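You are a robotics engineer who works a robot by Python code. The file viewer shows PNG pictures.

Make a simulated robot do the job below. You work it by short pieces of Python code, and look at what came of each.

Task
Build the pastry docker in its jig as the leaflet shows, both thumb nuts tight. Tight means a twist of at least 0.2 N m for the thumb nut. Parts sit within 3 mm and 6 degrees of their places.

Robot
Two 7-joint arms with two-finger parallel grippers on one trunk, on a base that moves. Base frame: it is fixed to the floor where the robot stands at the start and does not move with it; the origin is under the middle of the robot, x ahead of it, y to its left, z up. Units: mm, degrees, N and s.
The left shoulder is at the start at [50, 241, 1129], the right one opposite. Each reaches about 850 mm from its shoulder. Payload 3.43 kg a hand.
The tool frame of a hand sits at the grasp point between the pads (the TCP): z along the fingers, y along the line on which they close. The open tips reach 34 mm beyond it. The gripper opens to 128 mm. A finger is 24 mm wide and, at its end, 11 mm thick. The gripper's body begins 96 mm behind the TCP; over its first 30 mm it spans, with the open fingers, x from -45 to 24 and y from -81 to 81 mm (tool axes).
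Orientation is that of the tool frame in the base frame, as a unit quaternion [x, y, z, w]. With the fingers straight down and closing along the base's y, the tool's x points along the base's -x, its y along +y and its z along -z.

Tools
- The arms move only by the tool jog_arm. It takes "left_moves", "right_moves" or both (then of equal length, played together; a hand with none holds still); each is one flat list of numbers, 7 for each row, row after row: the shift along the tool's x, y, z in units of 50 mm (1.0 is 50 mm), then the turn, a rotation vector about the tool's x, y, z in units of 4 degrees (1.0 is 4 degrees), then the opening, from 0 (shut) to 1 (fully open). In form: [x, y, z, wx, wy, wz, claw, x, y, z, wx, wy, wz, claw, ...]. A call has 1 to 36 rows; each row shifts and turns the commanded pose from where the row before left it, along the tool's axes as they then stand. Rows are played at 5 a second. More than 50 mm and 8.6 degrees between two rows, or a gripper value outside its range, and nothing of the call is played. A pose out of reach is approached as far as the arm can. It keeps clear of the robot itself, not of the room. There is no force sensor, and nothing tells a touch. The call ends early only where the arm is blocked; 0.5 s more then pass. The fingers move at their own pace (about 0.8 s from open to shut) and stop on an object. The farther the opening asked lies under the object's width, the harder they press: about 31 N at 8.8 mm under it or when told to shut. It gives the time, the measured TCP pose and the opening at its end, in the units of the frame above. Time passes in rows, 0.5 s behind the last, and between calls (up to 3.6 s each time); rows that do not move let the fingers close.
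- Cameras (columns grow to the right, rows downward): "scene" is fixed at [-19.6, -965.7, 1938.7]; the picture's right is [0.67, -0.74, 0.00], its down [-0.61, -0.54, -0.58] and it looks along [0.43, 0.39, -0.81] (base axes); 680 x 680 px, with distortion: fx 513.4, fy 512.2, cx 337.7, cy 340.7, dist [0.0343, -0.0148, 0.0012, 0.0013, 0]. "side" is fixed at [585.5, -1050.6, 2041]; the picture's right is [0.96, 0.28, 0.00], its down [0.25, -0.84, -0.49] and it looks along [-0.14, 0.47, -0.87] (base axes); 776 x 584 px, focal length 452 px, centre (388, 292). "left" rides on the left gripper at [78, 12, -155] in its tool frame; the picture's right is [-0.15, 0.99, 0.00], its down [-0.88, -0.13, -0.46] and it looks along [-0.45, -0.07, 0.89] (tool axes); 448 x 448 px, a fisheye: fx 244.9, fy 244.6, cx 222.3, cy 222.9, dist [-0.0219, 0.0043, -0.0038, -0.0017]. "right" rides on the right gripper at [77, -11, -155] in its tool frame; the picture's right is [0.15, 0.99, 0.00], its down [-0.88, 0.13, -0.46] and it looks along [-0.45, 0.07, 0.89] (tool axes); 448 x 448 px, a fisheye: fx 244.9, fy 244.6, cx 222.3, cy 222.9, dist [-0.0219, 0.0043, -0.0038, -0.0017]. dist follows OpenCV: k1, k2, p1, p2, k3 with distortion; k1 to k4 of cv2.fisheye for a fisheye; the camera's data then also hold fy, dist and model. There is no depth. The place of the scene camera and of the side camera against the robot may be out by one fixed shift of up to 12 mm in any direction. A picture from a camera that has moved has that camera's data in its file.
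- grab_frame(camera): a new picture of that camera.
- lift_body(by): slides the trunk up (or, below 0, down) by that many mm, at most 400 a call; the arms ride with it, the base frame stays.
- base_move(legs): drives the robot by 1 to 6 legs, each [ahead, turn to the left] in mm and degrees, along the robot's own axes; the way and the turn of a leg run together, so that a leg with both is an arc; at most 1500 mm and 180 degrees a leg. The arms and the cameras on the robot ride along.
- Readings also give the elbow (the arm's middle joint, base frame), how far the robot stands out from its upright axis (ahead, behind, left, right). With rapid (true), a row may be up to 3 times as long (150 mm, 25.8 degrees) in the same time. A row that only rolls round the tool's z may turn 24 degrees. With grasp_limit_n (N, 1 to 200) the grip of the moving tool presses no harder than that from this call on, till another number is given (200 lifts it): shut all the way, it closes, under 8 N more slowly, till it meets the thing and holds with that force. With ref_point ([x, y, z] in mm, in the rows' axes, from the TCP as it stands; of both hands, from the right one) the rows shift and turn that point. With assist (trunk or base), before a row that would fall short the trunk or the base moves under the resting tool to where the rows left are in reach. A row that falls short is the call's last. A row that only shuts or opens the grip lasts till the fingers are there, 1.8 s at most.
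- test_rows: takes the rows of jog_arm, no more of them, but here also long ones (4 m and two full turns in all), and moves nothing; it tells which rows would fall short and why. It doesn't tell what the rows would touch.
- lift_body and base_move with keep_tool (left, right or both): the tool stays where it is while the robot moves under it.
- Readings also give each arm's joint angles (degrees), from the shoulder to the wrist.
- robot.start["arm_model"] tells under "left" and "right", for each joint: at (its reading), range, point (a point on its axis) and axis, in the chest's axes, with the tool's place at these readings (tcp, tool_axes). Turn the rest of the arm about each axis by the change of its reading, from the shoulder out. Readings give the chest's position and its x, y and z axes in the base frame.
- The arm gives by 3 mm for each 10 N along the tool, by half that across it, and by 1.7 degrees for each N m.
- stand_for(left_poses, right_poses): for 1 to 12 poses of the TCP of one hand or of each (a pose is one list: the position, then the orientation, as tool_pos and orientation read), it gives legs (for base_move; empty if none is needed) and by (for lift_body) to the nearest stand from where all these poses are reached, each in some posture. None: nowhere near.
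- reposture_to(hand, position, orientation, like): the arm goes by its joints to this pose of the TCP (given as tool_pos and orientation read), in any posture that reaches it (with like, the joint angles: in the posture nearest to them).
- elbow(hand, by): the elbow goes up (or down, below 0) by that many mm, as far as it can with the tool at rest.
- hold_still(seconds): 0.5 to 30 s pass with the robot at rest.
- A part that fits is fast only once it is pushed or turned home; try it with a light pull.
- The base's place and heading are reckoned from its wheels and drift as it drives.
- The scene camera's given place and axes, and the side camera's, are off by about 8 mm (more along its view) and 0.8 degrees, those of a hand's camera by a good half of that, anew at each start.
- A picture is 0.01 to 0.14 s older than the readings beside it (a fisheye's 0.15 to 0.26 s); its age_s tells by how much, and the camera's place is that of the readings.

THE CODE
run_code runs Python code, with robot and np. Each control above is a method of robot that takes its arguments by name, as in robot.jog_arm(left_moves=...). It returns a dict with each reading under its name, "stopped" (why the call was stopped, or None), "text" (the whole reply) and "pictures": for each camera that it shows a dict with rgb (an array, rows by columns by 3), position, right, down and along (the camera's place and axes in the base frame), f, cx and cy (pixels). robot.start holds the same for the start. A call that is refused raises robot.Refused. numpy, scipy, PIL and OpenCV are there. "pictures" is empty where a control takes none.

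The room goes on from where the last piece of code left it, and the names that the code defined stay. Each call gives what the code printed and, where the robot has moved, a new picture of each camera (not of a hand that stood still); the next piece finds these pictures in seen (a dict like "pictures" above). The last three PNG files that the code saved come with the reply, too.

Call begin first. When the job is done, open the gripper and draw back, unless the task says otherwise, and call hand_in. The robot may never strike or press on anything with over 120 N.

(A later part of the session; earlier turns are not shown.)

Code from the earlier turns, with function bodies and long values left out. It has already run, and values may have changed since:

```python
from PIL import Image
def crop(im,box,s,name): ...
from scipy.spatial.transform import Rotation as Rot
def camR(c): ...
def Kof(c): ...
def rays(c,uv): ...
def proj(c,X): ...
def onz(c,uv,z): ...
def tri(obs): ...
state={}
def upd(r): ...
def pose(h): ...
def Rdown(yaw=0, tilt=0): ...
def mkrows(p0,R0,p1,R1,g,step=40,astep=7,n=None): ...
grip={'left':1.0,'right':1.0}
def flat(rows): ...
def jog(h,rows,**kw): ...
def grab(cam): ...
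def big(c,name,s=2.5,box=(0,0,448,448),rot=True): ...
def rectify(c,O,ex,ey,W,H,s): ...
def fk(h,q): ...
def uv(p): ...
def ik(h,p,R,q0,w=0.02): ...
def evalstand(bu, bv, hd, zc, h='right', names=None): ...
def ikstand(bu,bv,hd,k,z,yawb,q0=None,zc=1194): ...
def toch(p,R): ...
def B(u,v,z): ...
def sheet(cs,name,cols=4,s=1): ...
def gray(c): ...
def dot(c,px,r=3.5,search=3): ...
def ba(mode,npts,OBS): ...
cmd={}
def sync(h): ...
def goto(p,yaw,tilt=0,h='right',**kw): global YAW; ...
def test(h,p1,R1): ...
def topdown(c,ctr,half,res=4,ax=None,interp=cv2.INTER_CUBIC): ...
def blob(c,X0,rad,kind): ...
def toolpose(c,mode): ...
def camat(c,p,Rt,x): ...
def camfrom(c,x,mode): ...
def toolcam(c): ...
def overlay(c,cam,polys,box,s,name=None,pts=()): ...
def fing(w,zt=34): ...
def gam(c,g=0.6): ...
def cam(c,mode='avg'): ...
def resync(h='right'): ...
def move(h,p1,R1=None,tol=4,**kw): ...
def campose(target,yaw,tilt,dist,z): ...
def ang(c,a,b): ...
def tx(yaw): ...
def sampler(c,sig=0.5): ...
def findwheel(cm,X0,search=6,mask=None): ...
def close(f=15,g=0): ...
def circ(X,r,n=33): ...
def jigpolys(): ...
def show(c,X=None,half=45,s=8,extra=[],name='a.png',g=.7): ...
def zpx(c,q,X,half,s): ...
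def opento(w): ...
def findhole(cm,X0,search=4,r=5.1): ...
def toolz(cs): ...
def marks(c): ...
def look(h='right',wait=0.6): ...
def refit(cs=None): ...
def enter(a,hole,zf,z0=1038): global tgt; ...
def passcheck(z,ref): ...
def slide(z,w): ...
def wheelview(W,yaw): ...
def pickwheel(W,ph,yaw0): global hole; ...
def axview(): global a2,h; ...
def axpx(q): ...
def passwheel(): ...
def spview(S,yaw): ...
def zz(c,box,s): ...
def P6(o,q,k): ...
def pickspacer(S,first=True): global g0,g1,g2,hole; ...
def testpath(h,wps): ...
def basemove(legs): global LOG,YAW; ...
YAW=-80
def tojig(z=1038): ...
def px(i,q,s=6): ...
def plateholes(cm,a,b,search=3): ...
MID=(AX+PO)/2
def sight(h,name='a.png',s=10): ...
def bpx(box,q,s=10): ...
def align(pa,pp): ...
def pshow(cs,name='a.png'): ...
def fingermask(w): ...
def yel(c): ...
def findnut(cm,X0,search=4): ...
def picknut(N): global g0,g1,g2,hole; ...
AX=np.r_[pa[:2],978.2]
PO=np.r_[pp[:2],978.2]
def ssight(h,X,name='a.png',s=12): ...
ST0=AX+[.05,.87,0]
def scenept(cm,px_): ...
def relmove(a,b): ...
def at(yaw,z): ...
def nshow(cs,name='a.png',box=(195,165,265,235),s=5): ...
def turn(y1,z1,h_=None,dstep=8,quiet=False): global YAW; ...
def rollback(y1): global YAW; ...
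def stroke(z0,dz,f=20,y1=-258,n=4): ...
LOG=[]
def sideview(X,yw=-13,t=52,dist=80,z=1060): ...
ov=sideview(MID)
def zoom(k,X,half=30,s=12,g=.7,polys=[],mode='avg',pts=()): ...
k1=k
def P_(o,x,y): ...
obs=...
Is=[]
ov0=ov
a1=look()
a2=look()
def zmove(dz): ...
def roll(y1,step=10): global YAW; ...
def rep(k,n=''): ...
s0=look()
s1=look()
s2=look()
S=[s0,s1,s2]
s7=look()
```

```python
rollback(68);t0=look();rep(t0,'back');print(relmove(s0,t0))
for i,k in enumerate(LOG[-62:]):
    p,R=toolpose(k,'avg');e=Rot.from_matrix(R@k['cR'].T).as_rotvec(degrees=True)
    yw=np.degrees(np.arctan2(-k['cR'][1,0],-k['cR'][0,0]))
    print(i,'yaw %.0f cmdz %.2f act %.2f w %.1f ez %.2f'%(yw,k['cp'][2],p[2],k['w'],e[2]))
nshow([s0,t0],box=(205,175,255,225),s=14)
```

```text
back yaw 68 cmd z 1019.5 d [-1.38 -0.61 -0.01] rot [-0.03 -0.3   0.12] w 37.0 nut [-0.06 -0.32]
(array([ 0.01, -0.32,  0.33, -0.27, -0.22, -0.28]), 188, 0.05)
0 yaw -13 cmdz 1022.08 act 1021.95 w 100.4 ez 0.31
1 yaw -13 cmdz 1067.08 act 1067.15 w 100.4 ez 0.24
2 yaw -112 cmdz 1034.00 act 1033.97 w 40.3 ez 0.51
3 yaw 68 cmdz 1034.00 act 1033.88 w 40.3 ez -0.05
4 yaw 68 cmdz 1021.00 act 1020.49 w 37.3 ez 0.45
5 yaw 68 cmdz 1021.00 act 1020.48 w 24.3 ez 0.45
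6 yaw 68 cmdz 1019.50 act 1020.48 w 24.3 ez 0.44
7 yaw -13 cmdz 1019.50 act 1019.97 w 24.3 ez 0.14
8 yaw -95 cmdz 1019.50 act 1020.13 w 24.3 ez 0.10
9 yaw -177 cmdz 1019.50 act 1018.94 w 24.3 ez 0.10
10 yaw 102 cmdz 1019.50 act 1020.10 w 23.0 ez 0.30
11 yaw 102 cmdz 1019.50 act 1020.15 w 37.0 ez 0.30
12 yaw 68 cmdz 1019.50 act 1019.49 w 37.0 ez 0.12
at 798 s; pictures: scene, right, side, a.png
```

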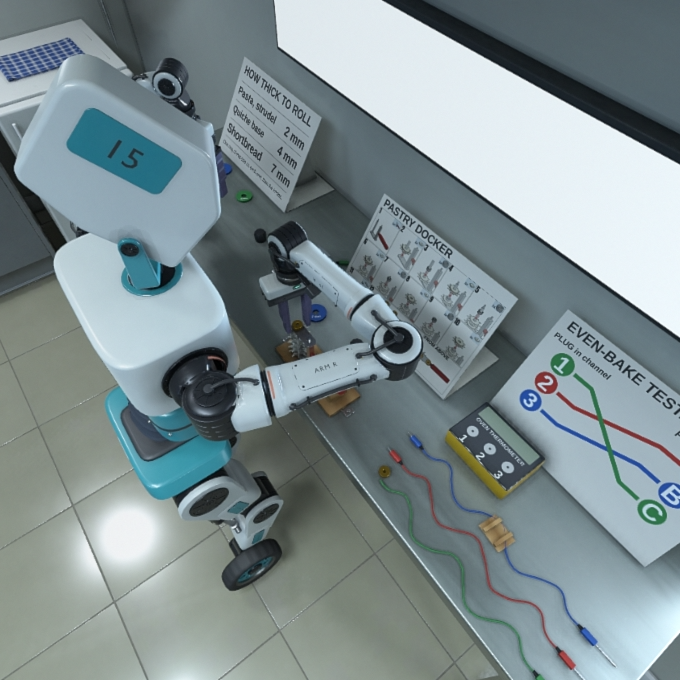

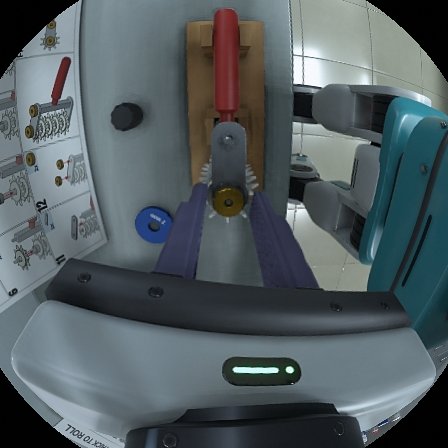

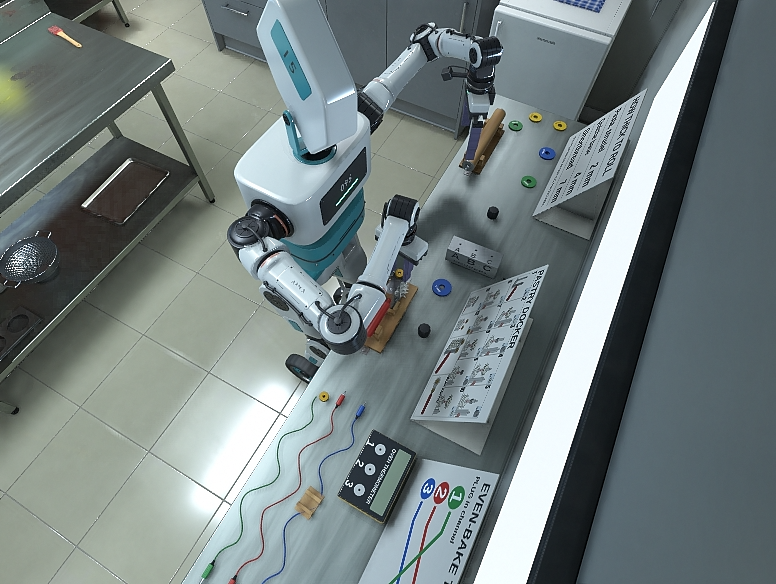

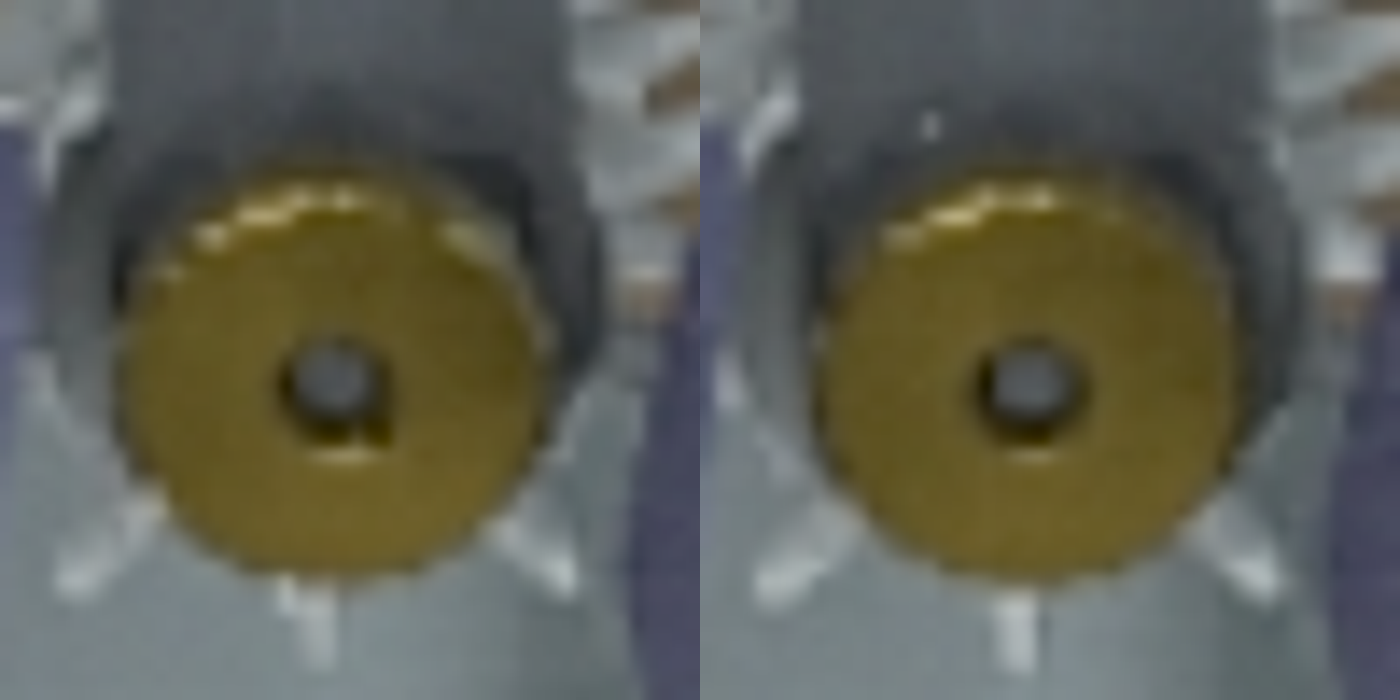

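```python
def stroke2(dz=1.0,f=20,ys=(27,-13,-54,-95,-136,-177,-218,-258),back=68):
    s0=look();close(f);s1=look();rep(s1,'closed')
    if dz: zmove(-dz)
    S=[s0,s1]
    for y in ys:
        roll(y);k=look(wait=.5);rep(k);S.append(k)
    opento(37);s7=look();x=relmove(S[-1],s7);print('release',x,'twist N m %.2f'%(-x[0][5]/1.7));S.append(s7)
    if back is not None:
        rollback(back);t0=look();rep(t0,'back');print(relmove(s0,t0));S.append(t0)
    return S
S6=stroke2()
nshow(S6)
```

```text
width 24.1
closed yaw 68 cmd z 1019.5 d [-1.1  -0.65  0.09] rot [-0.03 -0.29  0.11] w 24.1 nut [0.08 0.24]
 yaw 27 cmd z 1018.5 d [-0.32 -0.35  0.65] rot [ 0.02 -0.16  0.2 ] w 23.0 nut [-0.29  0.33]
 yaw -13 cmd z 1018.5 d [-0.99 -0.63  0.23] rot [ 0.06 -0.24  0.34] w 23.0 nut [-0.76  0.31]
 yaw -54 cmd z 1018.5 d [-2.21  1.1  -0.85] rot [-0.05 -0.29  0.31] w 24.7 nut [-1.92  0.56]
 yaw -95 cmd z 1018.5 d [-1.77 -0.53 -0.18] rot [ 0.02 -0.07  0.47] w 24.3 nut [-1.97  0.46]
 yaw -136 cmd z 1018.5 d [-1.15 -0.37 -0.28] rot [-0.19 -0.06  0.55] w 23.6 nut [-1.42  0.73]
 yaw -177 cmd z 1018.5 d [-0.43 -0.4   0.16] rot [0.08 0.07 0.4 ] w 23.3 nut [-1.5   0.67]
 yaw -218 cmd z 1018.5 d [-0.43 -0.9   0.25] rot [0.13 0.05 0.27] w 23.3 nut [-0.47  0.65]
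 yaw -258 cmd z 1018.5 d [ 0.    0.11 -0.27] rot [ 0.03 -0.18  0.17] w 23.7 nut [-0.41  0.45]
width 37.0
release (array([ 0.02, -0.03,  0.05,  0.02,  0.01, -0.03]), 133, 0.02) twist N m 0.02
back yaw 68 cmd z 1018.5 d [-0.19 -0.48 -0.66] rot [0.13 0.1  0.35] w 37.0 nut [-0.94 -0.31]
(array([ 0.13, -0.06, -0.49,  0.18,  0.31,  0.32]), 186, 0.06)
at 824 s; pictures: scene, side, a.png
```

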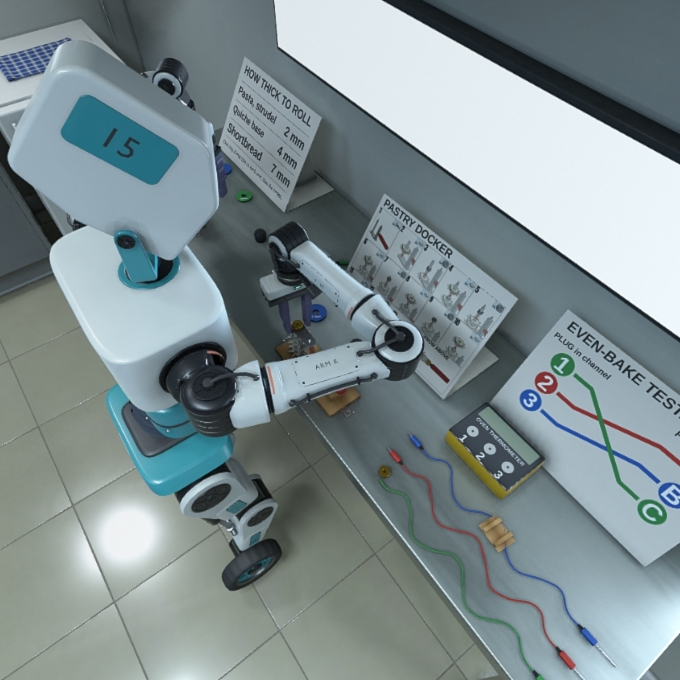

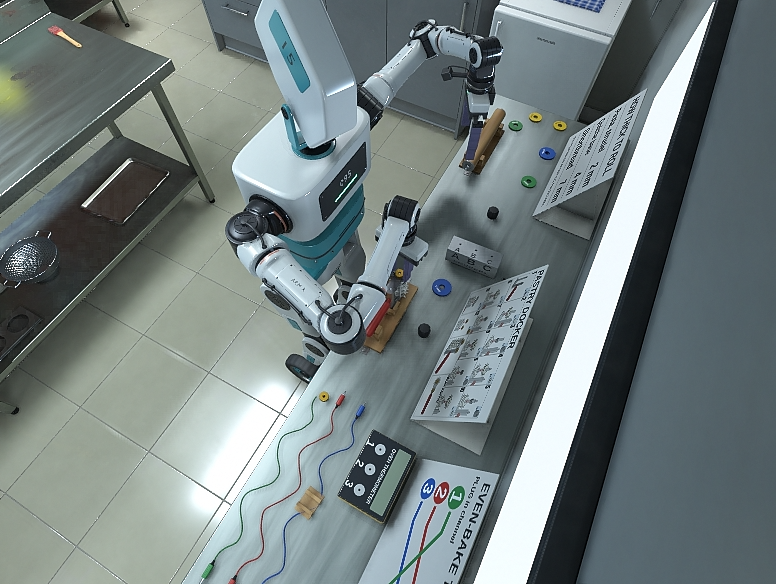

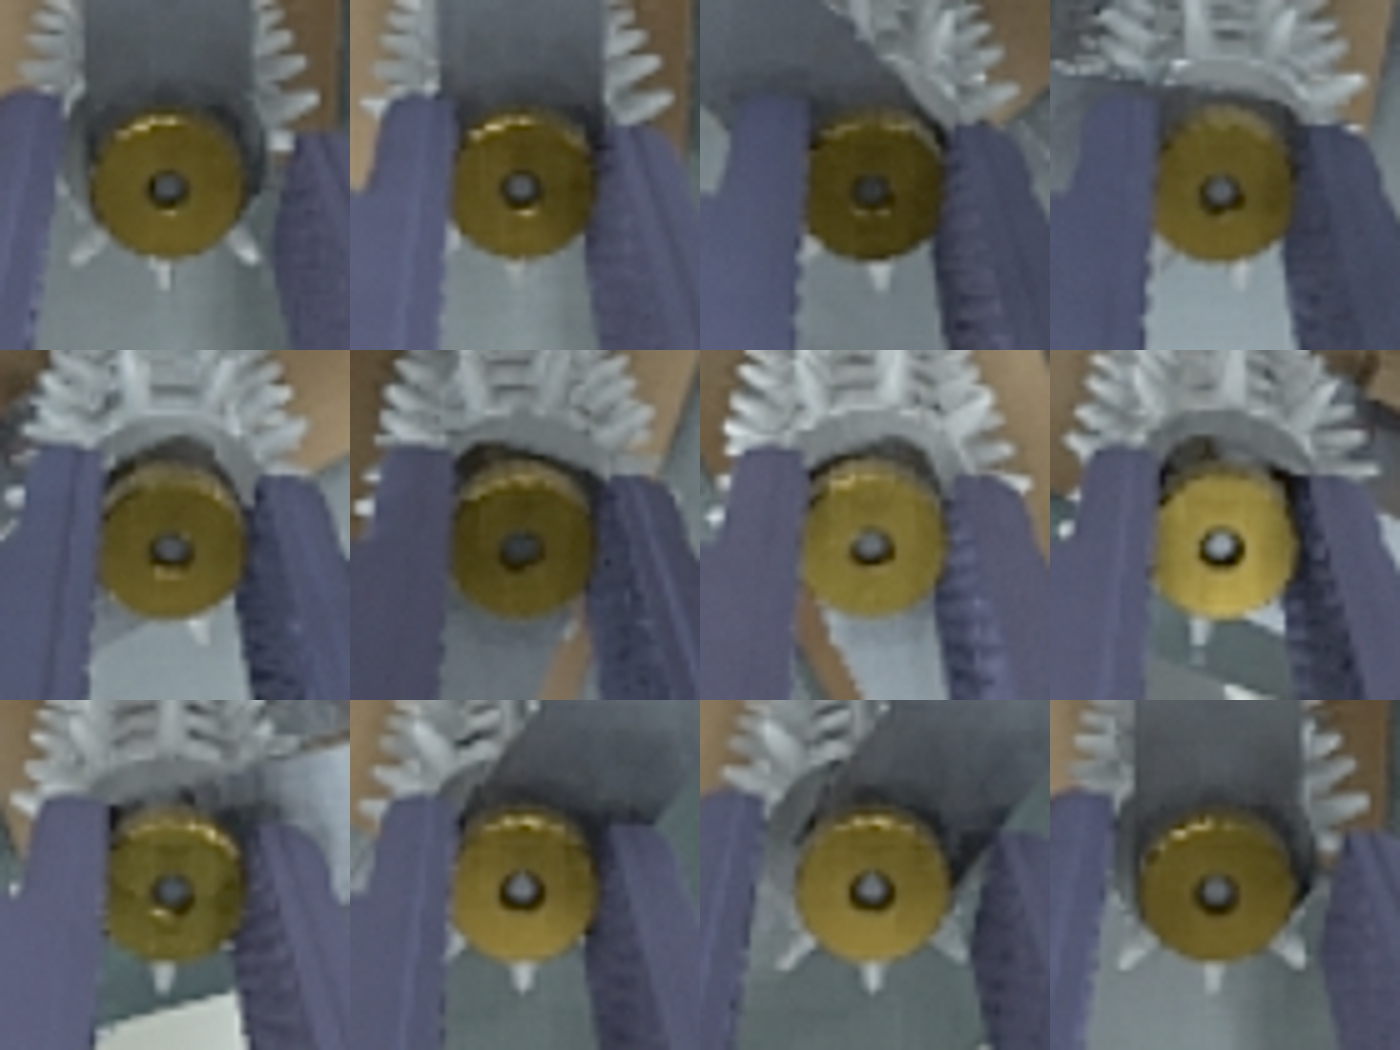

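```python
s0=look();close(200);s1=look();rep(s1,'closed');print(relmove(s0,s1))
T=[s1]
for d in (1,1,2,3,5,8):
    roll(YAW-d);t=state['time_s'];k=look(wait=0) if False else None
    r=robot.grab_frame(camera='right');
    break
print(r['text']); print({a:b for a,b in r['pictures']['right'].items() if a!='rgb'})
k=look();print(relmove(s1,k));rep(k)
```

```text
width 24.3
closed yaw 68 cmd z 1018.5 d [-0.02 -0.57 -0.52] rot [0.12 0.08 0.41] w 24.3 nut [-1.01  0.49]
(array([ 0.12, -0.  ,  0.06, -0.02, -0.02,  0.07]), 189, 0.03)
taken
{'position': array([ 432.4, -504.4, 1173.3]), 'right': array([-0.97,  0.24,  0.  ]), 'down': array([0.21, 0.86, 0.46]), 'along': array([ 0.11,  0.44, -0.89]), 'f': 244.9, 'cx': 222.3, 'cy': 222.9, 'fy': 244.6, 'dist': array([-0.02,  0.  , -0.  , -0.  ]), 'model': 'fisheye', 'age_s': 0.243}
(array([ 0.41, -0.02,  0.06, -0.  ,  0.05,  0.24]), 187, 0.05)
 yaw 67 cmd z 1018.5 d [ 0.03 -0.76  0.12] rot [0.18 0.02 0.64] w 24.3 nut [-1.05  0.47]
at 827 s; pictures: scene, right, side
```

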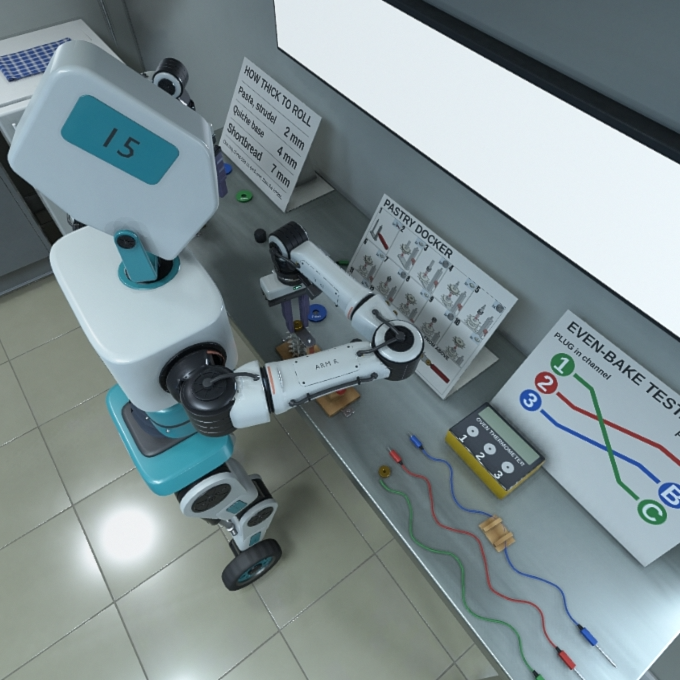

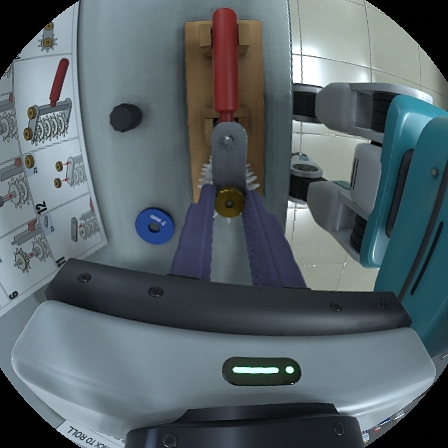

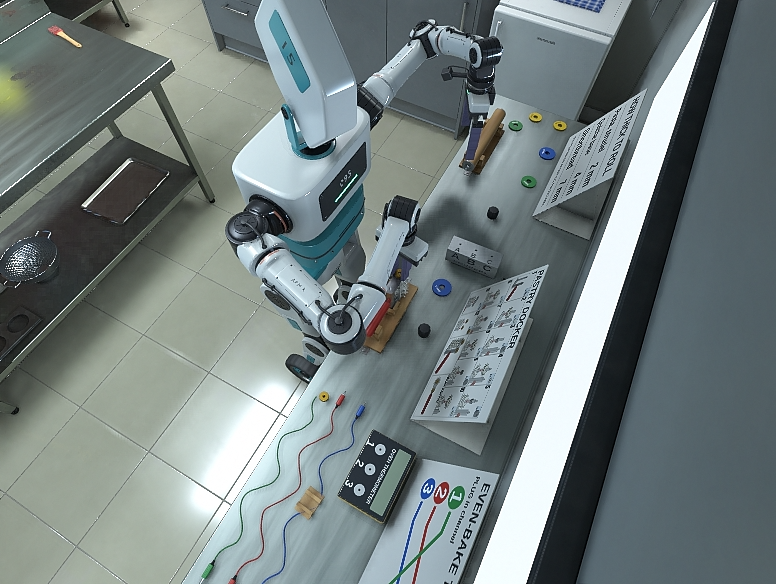

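```python
def twiststeps(ref,ds,step=10):
    out=[]
    for d in ds:
        roll(YAW-d,step);a=look(wait=0);b=look(wait=.6)
        xa=relmove(ref,a);xb=relmove(ref,b)
        print('yaw',YAW,'lag now %.2f later %.2f'%(xa[0][5],xb[0][5]),'shift',xb[0][:3],xb[1:],'w',a['w'],b['w'],'nut',findnut(toolcam(b),np.array([-.4,.4,26.]),3)[0][:2]);out.append(b)
    return out
T=twiststeps(s0,(1,1,2,2,3,3,4,4,5,5))
nshow([s0,s1]+T)
```

```text
yaw 66 lag now 1.27 later 0.34 shift [ 0.98 -0.06  0.2 ] (189, 0.07) w 24.3 24.3 nut [-1.07  0.53]
yaw 65 lag now 1.26 later 0.28 shift [1.   0.07 0.08] (189, 0.09) w 24.3 24.2 nut [-0.95  0.63]
yaw 63 lag now 2.20 later 0.36 shift [ 1.21 -0.22  0.1 ] (189, 0.14) w 24.2 24.4 nut [-1.02  0.54]
yaw 61 lag now 1.68 later 0.06 shift [ 0.96  0.18 -0.23] (189, 0.23) w 24.4 24.3 nut [-0.98  0.41]
yaw 58 lag now 2.98 later 0.28 shift [ 1.72 -0.2   0.88] (189, 0.34) w 24.0 23.9 nut [-0.12  0.36]
yaw 55 lag now 0.74 later 0.41 shift [ 2.55 -0.83  3.33] (189, 0.47) w 23.7 23.7 nut [-0.57  0.33]
yaw 51 lag now 2.18 later 0.58 shift [ 3.45 -2.23  2.8 ] (189, 0.76) w 23.1 22.8 nut [-0.76  0.5 ]
yaw 47 lag now 0.12 later 0.91 shift [ 2.44 -2.    1.93] (189, 1.27) w 22.8 22.7 nut [-0.82  0.55]
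yaw 42 lag now 0.46 later 0.51 shift [ 5.85 -2.    3.11] (189, 2.61) w 22.7 22.7 nut [-0.83  0.54]
yaw 37 lag now 1.46 later 0.80 shift [ 0.84 -1.64  0.42] (188, 3.71) w 22.8 22.8 nut [-0.86  0.58]
at 838 s; pictures: scene, right, side, a.png
```

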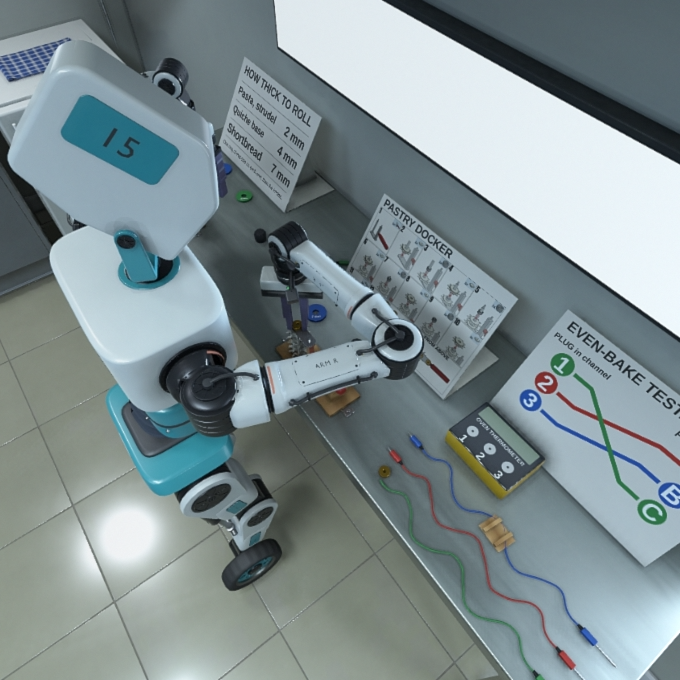

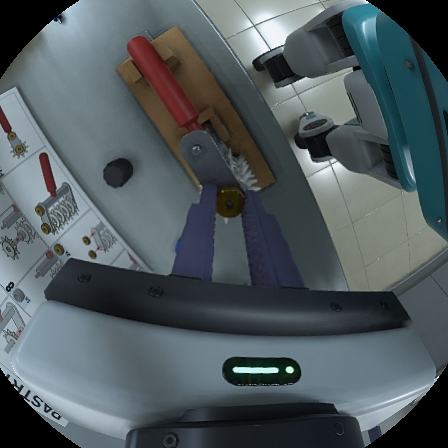

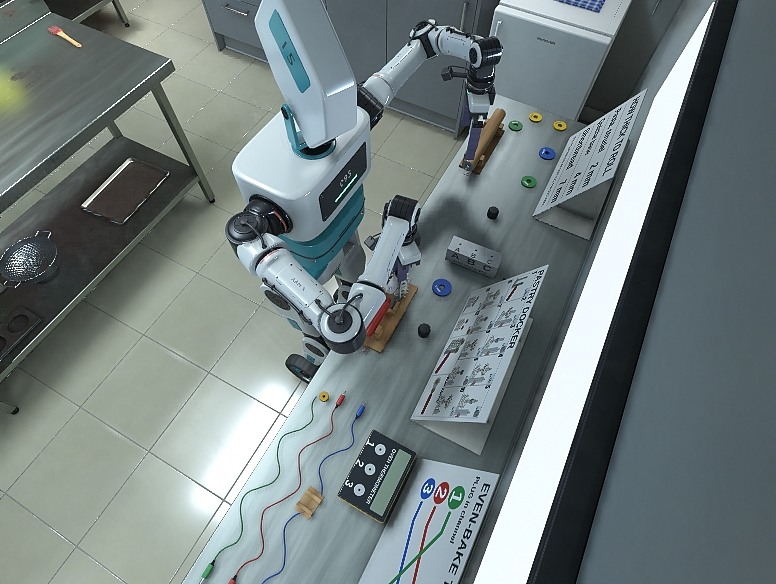

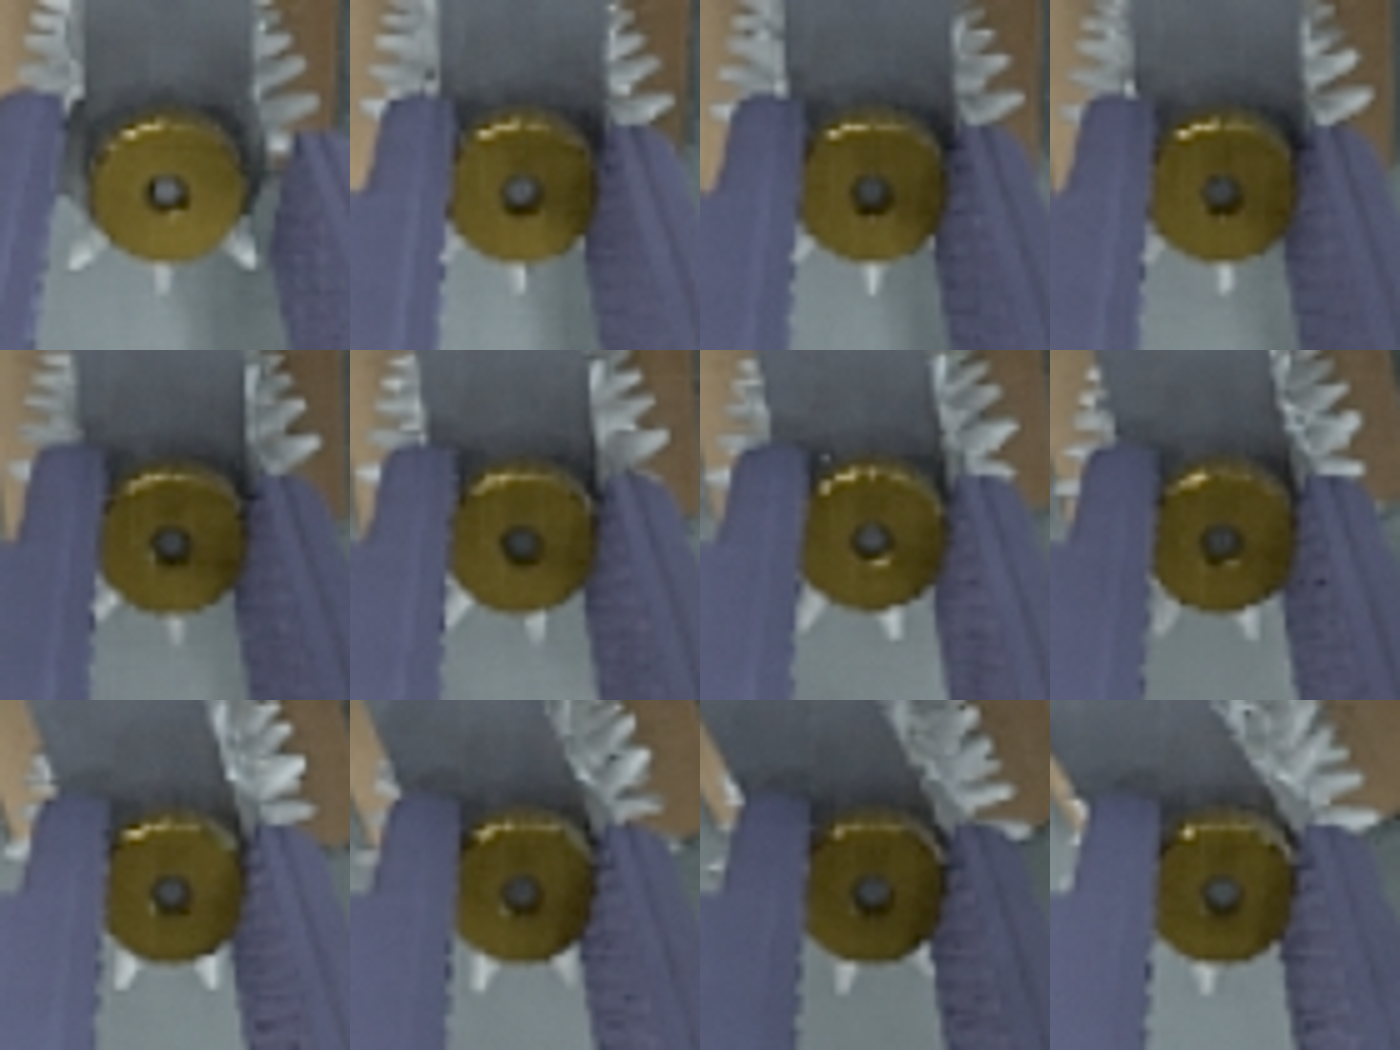

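```python
def creep(n,d=5,wmax=23.4):
    out=[]
    for i in range(n):
        roll(YAW-d);w0=state['right_grip_width'];p,R=pose('right');e0=Rot.from_matrix(R@cmd['right'][1].T).as_rotvec(degrees=True)[2]
        k=look(wait=.5);p,R=toolpose(k,'avg');e=Rot.from_matrix(R@k['cR'].T).as_rotvec(degrees=True)[2];out.append(k)
        print('yaw',YAW,'ez %.2f %.2f'%(e0,e),'w',w0,k['w'],'J7',state['right_joint angles'][6],'nut',findnut(toolcam(k),np.array([-.4,.4,26.]),3)[0][:2])
        if k['w']>wmax or e>1.6: break
    return out
T=creep(16)
opento(37);s7=look();x=relmove(T[-1],s7);print('release',x,'twist N m %.2f'%(-x[0][5]/1.7));rep(s7)
```

```text
yaw 32 ez 1.24 0.68 w 22.8 22.8 J7 -127.2 nut [-1.    0.57]
yaw 27 ez 1.24 0.79 w 22.8 22.8 J7 -122.2 nut [-0.96  0.58]
yaw 22 ez 1.32 0.83 w 22.8 22.8 J7 -117.1 nut [-0.99  0.68]
yaw 17 ez 1.06 0.58 w 23.0 23.0 J7 -112.1 nut [-1.05  0.67]
yaw 12 ez 1.21 0.69 w 23.0 23.0 J7 -107.1 nut [-1.09  0.72]
yaw 7 ez 1.72 0.83 w 23.0 23.0 J7 -102.3 nut [-1.    0.56]
yaw 2 ez 1.32 0.71 w 23.0 23.0 J7 -97.0 nut [-1.05  0.57]
yaw -3 ez 1.28 0.97 w 23.4 23.6 J7 -92.5 nut [-1.87  0.58]
width 36.5
release (array([ 0.04, -0.44,  0.13,  0.06,  0.01, -0.64]), 48, 0.08) twist N m 0.38
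 yaw -3 cmd z 1018.5 d [-1.87 -0.17 -0.67] rot [ 0.12 -0.11  0.39] w 36.5 nut [-1.21  0.57]
at 848 s; pictures: scene, right, side
```

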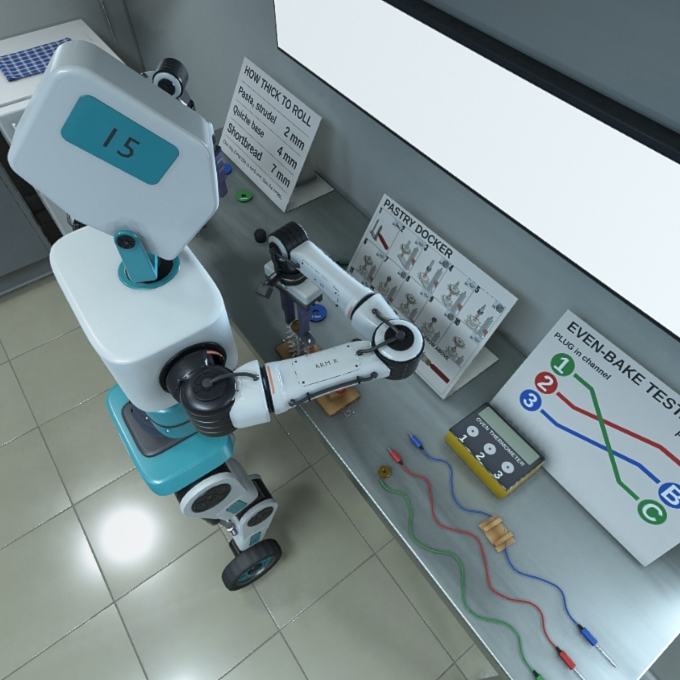

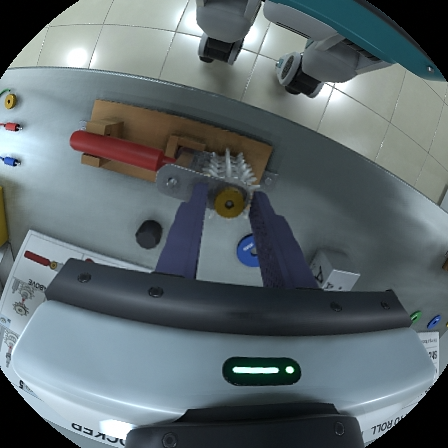

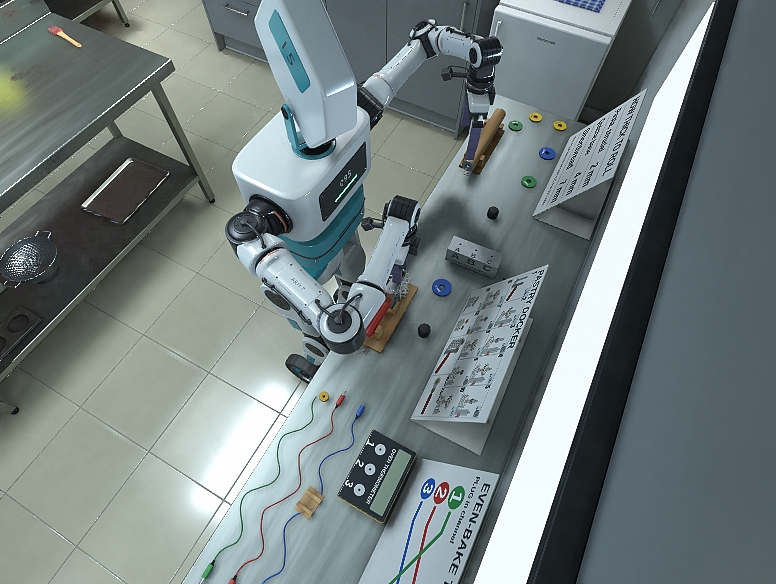

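```python
move('right',np.r_[ST0[:2],1045],step=6,quiet=True);goto(np.r_[ST0[:2],1066],-13,step=12,g=100/128,tol=6)
print({k_:v for k_,v in state.items() if 'joint' not in k_ and k_ not in('pictures','text')})
for t,d,z in ((52,80,1060),(65,85,1040),(72,85,1025),(78,85,1012)):
    p=campose(MID,-13,t,d,z);R=Rdown(-13,t);print(t,uv(p),p,testpath('right',[(p+[0,0,30],R),(p,R)])[:200])
print(uv(AX),uv(PO))
```

```text
right cmd [ 451.33 -427.68 1066.  ] err [-1.43 -1.52  0.9 ] rot [ 0.09 -0.24  0.26] w 100.3 J [ 97  19 -77 116 -77 100 -82] t 850.4
{'stopped': None, 'time_s': 850.4, 'left_tool_pos': [535.8, -16.8, 1149.6], 'left_orientation': [-0.142, 0.99, 0.0, 0.001], 'left_grip_width': 127.9, 'left_elbow': [360.3, 184.2, 1254.8], 'right_tool_pos': [449.9, -429.2, 1066.9], 'right_orientation': [0.111, 0.994, 0.001, 0.002], 'right_grip_width': 100.3, 'right_elbow': [405.7, -720.7, 1241.9], 'trunk travel left (down, up)': [-374.0, 27.0], 'robot x, y, heading': [146.0, -323.6, -13.3], 'stands out': [403.0, 280.0, 609.0, 384.0], 'chest position': [144.5, -322.8, 1201.2], 'chest axes': [[0.9727, -0.2322, 0.0], [0.2322, 0.9727, 0.0], [0.0, 0.0, 1.0]], 'arm_model': {'left': {'at': [132.0, 6.38, -81.8, 67.74, 127.05, -114.71, 72.89], 'range': [[-66.0, 170.0], [-23.0, 147.0], [-147.0, 147.0], [2.0, 144.0], [-164.0, 164.0], [-115.0, 115.0], [-172.0, 172.0]], 'point': [[50.0, 176.8, 0.0], [50.0, 241.2, 0.0], [118.7, 251.5, 61.8], [278.7, 255.9, 209.7], [318.1, 182.1, 260.8], [372.6, 5.0, 346.1], [372.6, 5.0, 291.1]], 'axis': [[0.0, -1.0, 0.0], [-0.6691, 0.0, 0.7432], [-0.7386, -0.1112, -0.6649], [0.674, -0.1417, -0.725], [-0.2673, 0.8682, -0.4181], [-0.9557, -0.2942, 0.0], [0.0, 0.0001, 1.0]], 'slides': [False, False, False, False, False, False, False], 'tcp': [372.6, 5.0, 110.1], 'tool_axes':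 [[-1.0, 0.0, 0.0], [0.0, 1.0, -0.0001], [0.0, -0.0001, -1.0]]}, 'right': {'at': [1.01, 123.95, 37.62, 108.2, -42.94, 108.63, -142.07], 'range': [[-66.0, 170.0], [-23.0, 147.0], [-147.0, 147.0], [2.0, 144.0], [-164.0, 164.0], [-115.0, 115.0], [-172.0, 172.0]], 'point': [[50.0, -176.7, 0.0], [50.0, -241.1, 0.0], [49.1, -318.3, 51.9], [62.6, -491.5, 183.5], [139.0, -449.2, 228.1], [291.4, -330.2, 293.3], [291.4, -330.2, 238.3]], 'axis': [[0.0, -1.0, 0.0], [-0.9998, 0.0, -0.0176], [-0.0098, -0.8295, 0.5584], [-0.6218, 0.4424, 0.6462], [0.747, 0.5829, 0.3198], [-0.6155, 0.7881, 0.0011], [-0.0004, 0.0011, -1.0]], 'slides': [False, False, False, False, False, False, False], 'tcp': [291.3, -330.0, 57.3], 'tool_axes': [[-1.0, -0.001, 0.0004], [-0.001, 1.0, 0.0011], [-0.0004, 0.0011, -1.0]]}}, 'right hand out of reach, approached as far as the arm can': 'row 1'}
52 [ 624.27 -325.5  1022.08] [ 535.84 -456.65 1022.08] every row is in reach
65 [ 623.48 -325.5  1040.97] [ 535.08 -456.47 1040.97] every row is in reach
72 [ 622.07 -325.49 1047.02] [ 533.7  -456.16 1047.02] every row is in reach
78 [ 618.83 -325.49 1051.82] [ 530.55 -455.43 1051.82] right hand would fall short: row 5, 6, 7 (row 5: the arm would meet the robot's body; short by 6.0 mm and 6.0 degrees; another posture of the arm reaches the last pose; with assist the robot looks for
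[ 535.56 -316.99  978.2 ] [ 535.67 -366.69  978.2 ]
at 850 s; pictures: scene, right, side
```

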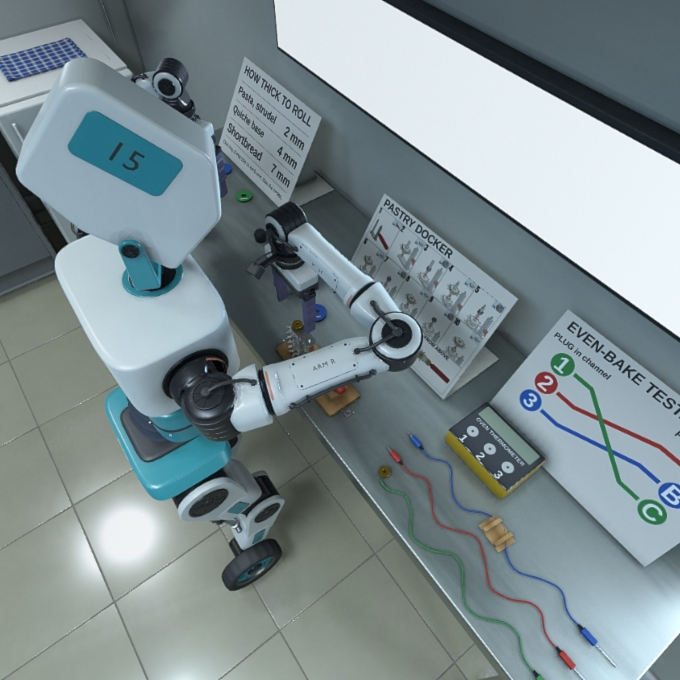

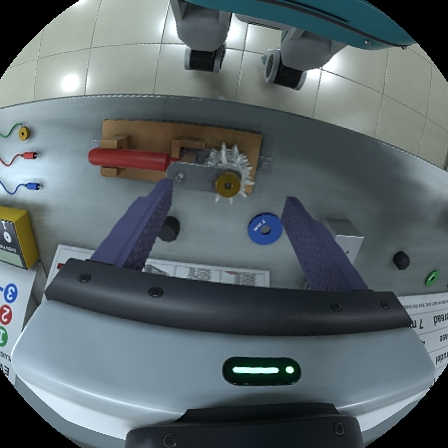

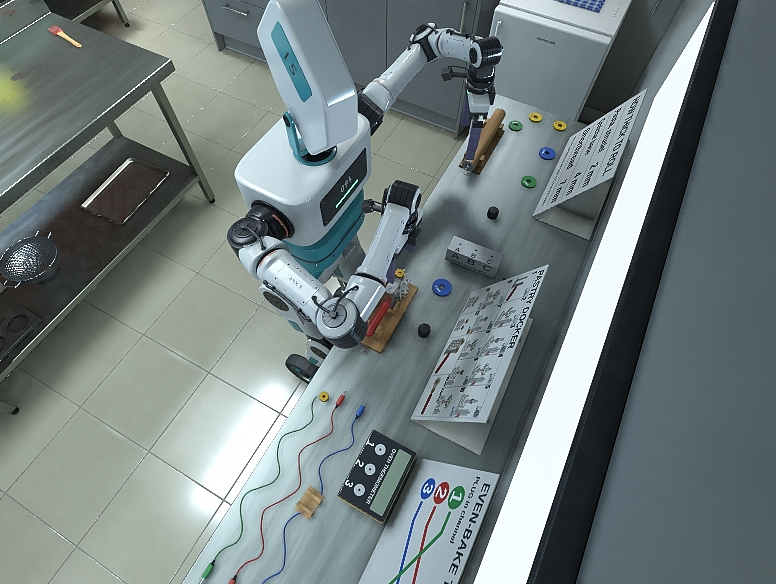

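```python
p=campose(MID,-13,52,80,1060)
goto(p+[0,0,45],-13,52,step=20,tol=6,quiet=True);goto(p,-13,52,step=10,tol=6,quiet=True);ov1=look()
p2=campose(MID,-13,72,85,1025)
goto(p2+[0,0,15],-13,72,step=10,astep=4,tol=6,quiet=True);goto(p2,-13,72,step=6,tol=6);ov2=look()
Is=[]
for kk in (ov0,ov1,ov2):
    I,o=zoom(kk,AX+[0,0,10],half=42,s=7);print(o)
    I2,o2=zoom(kk,PO+[0,0,10],half=42,s=7);print(o2)
    Is.append(np.vstack([np.array(I),np.array(I2)]))
Image.fromarray(np.hstack(Is)).save('a.png')
Image.fromarray(gam(ov2,.7)['rgb'][::-1,::-1][130:448]).resize((448*3,318*3),Image.BICUBIC).save('b.png')
```

```text
right cmd [ 533.7  -456.16 1047.02] err [-1.   -1.14 -0.62] rot [-0.13 -0.23  0.44] w 100.3 J [ 118   -4 -124  139 -140  107  -32] t 857.2
(242, 62)
(128, 45)
(240, 65)
(127, 48)
(251, 60)
(121, 39)
at 858 s; pictures: scene, right, side, a.png, b.png
```

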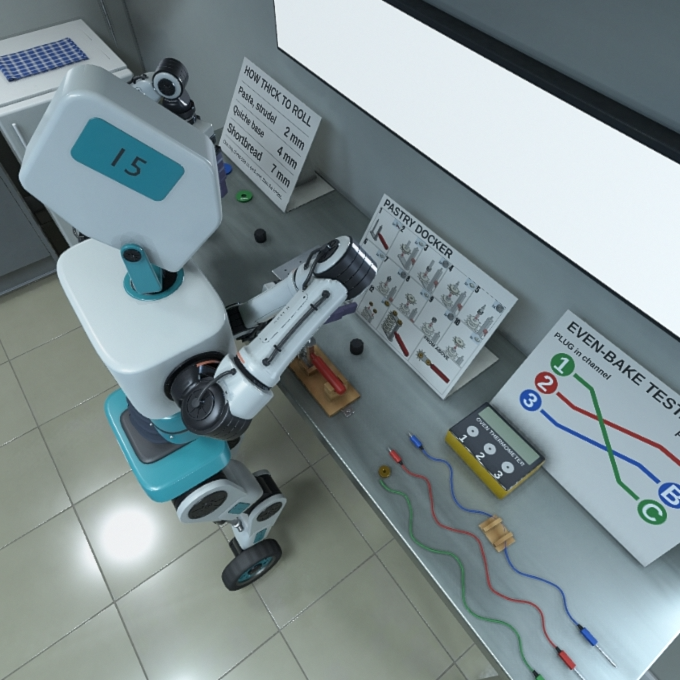

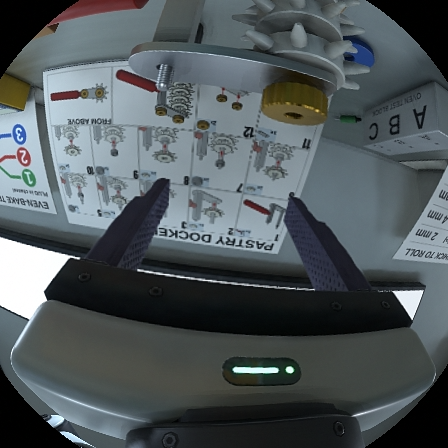

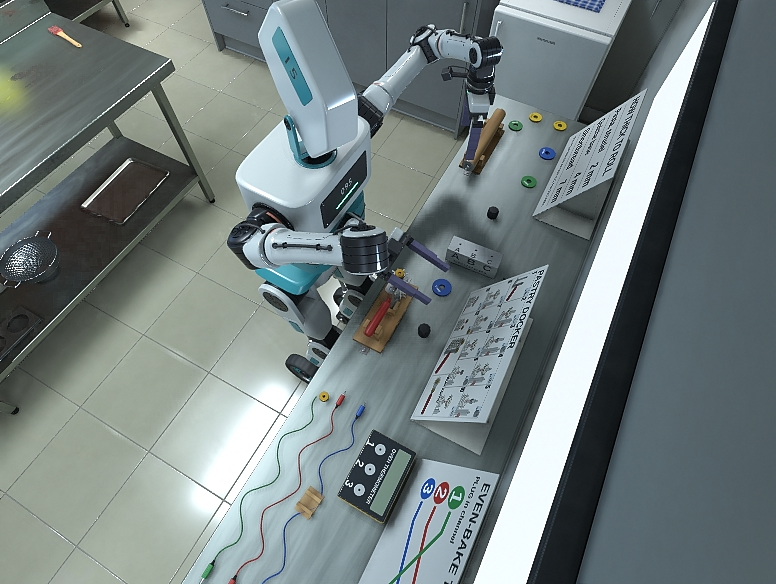

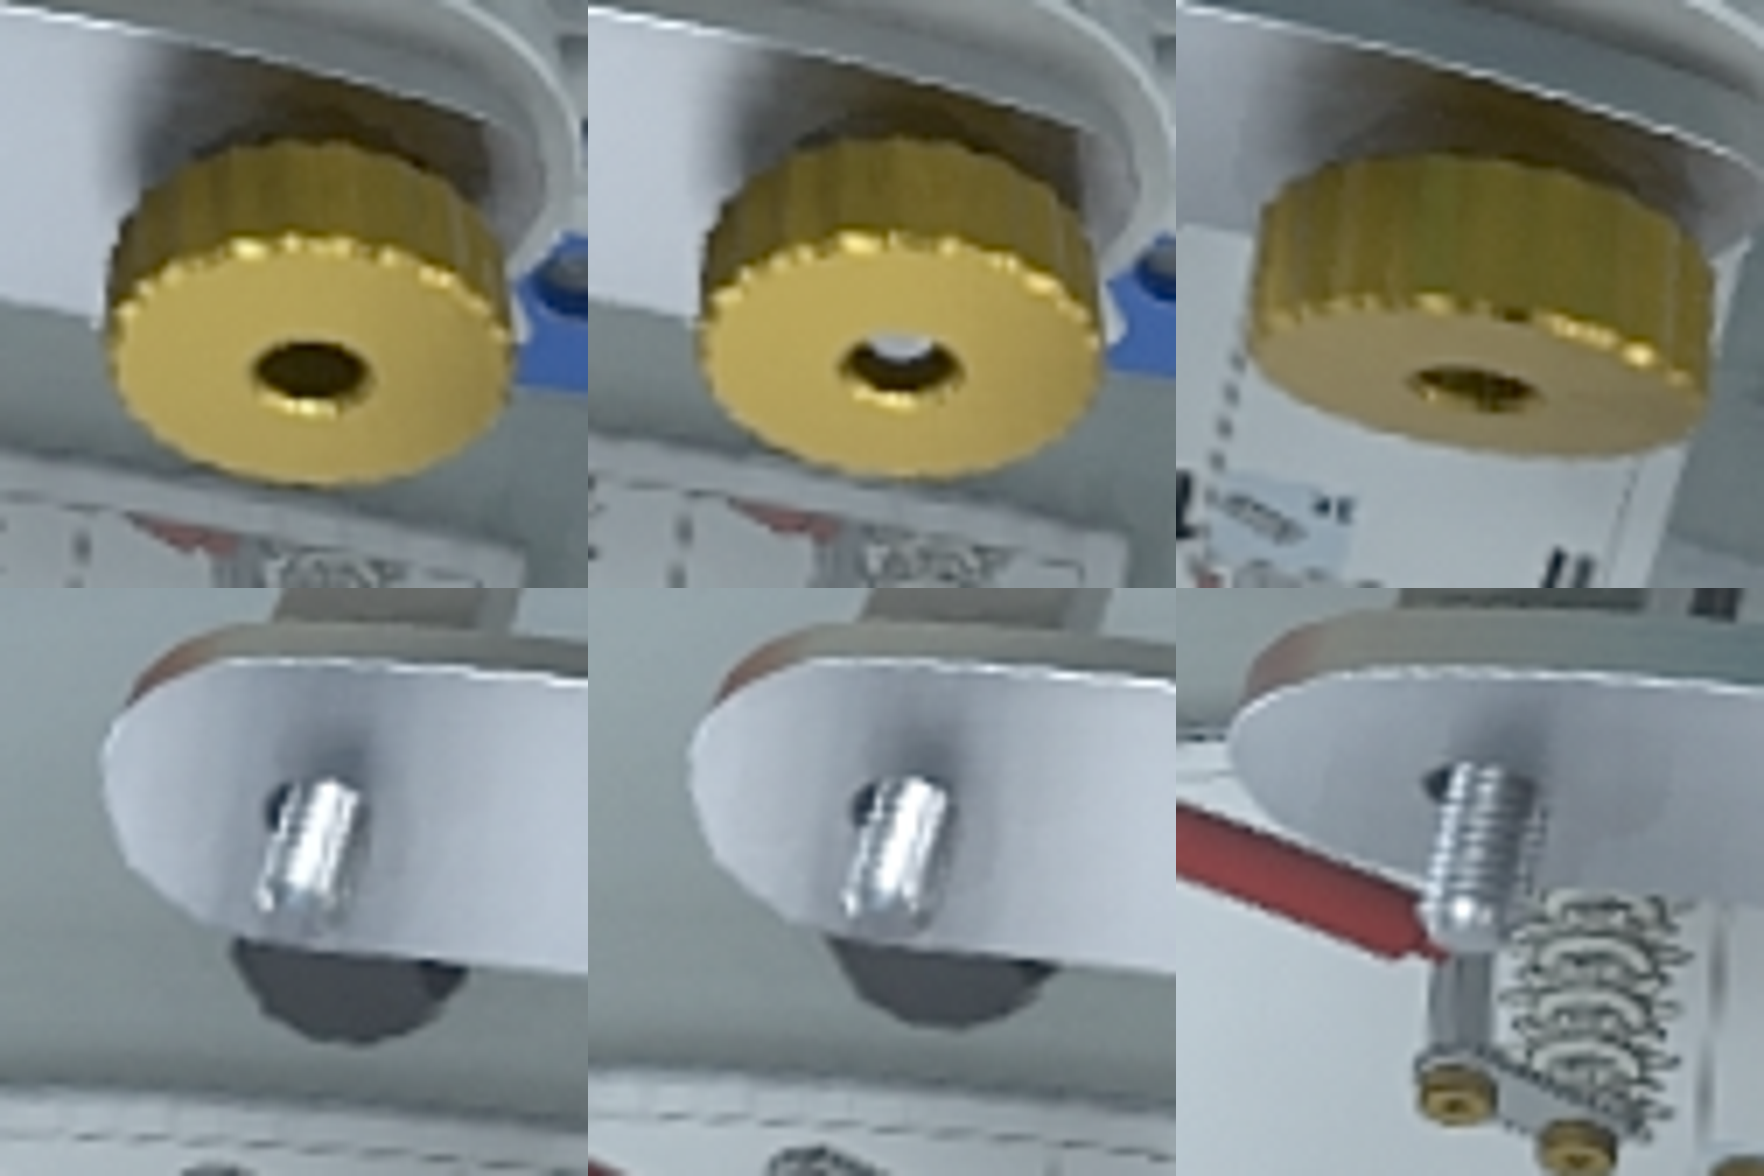

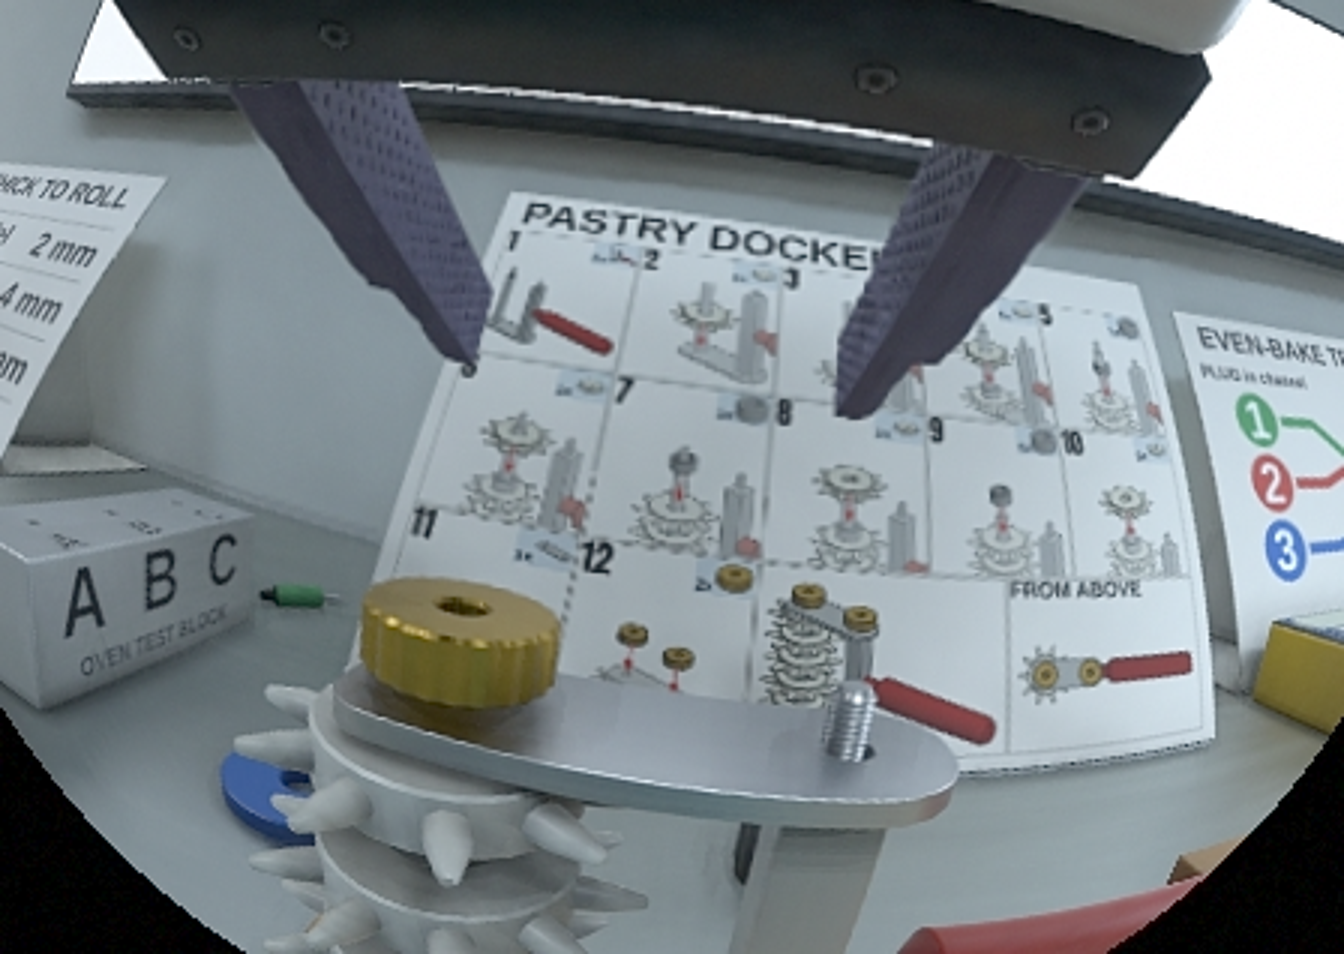

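```python
ks=[look(wait=.5) for i in range(4)]
m=np.mean([k['rgb'].astype(float) for k in ks+[ov2]],0)
d=dict(ov2);d['rgb']=m
A=np.clip(255*(m[55:135,245:345]/110.)**.7,0,255).astype(np.uint8)[::-1,::-1]
I=Image.fromarray(A).resize((1200,960),Image.BICUBIC);I.save('a.png')
pl=[(circ(AX+[-.5,.6,z-978.2],r),c) for z,r,c in((981.7,6,'cyan'),(981.7,12.6,'blue'),(985.3,12.6,'red'),(993.8,12.6,'green'))]
d['rgb']=np.clip(255*(m/140.)**.7,0,255).astype(np.uint8)
overlay(d,cam(ov2),pl,(245,55,345,135),12).rotate(180).save('b.png')
A=np.clip(255*(m[80:135,190:250]/200.)**.9,0,255).astype(np.uint8)[::-1,::-1]
Image.fromarray(A).resize((840,770),Image.BICUBIC).save('c.png')
```

```text
at 860 s; pictures: scene, side, a.png, b.png, c.png
```

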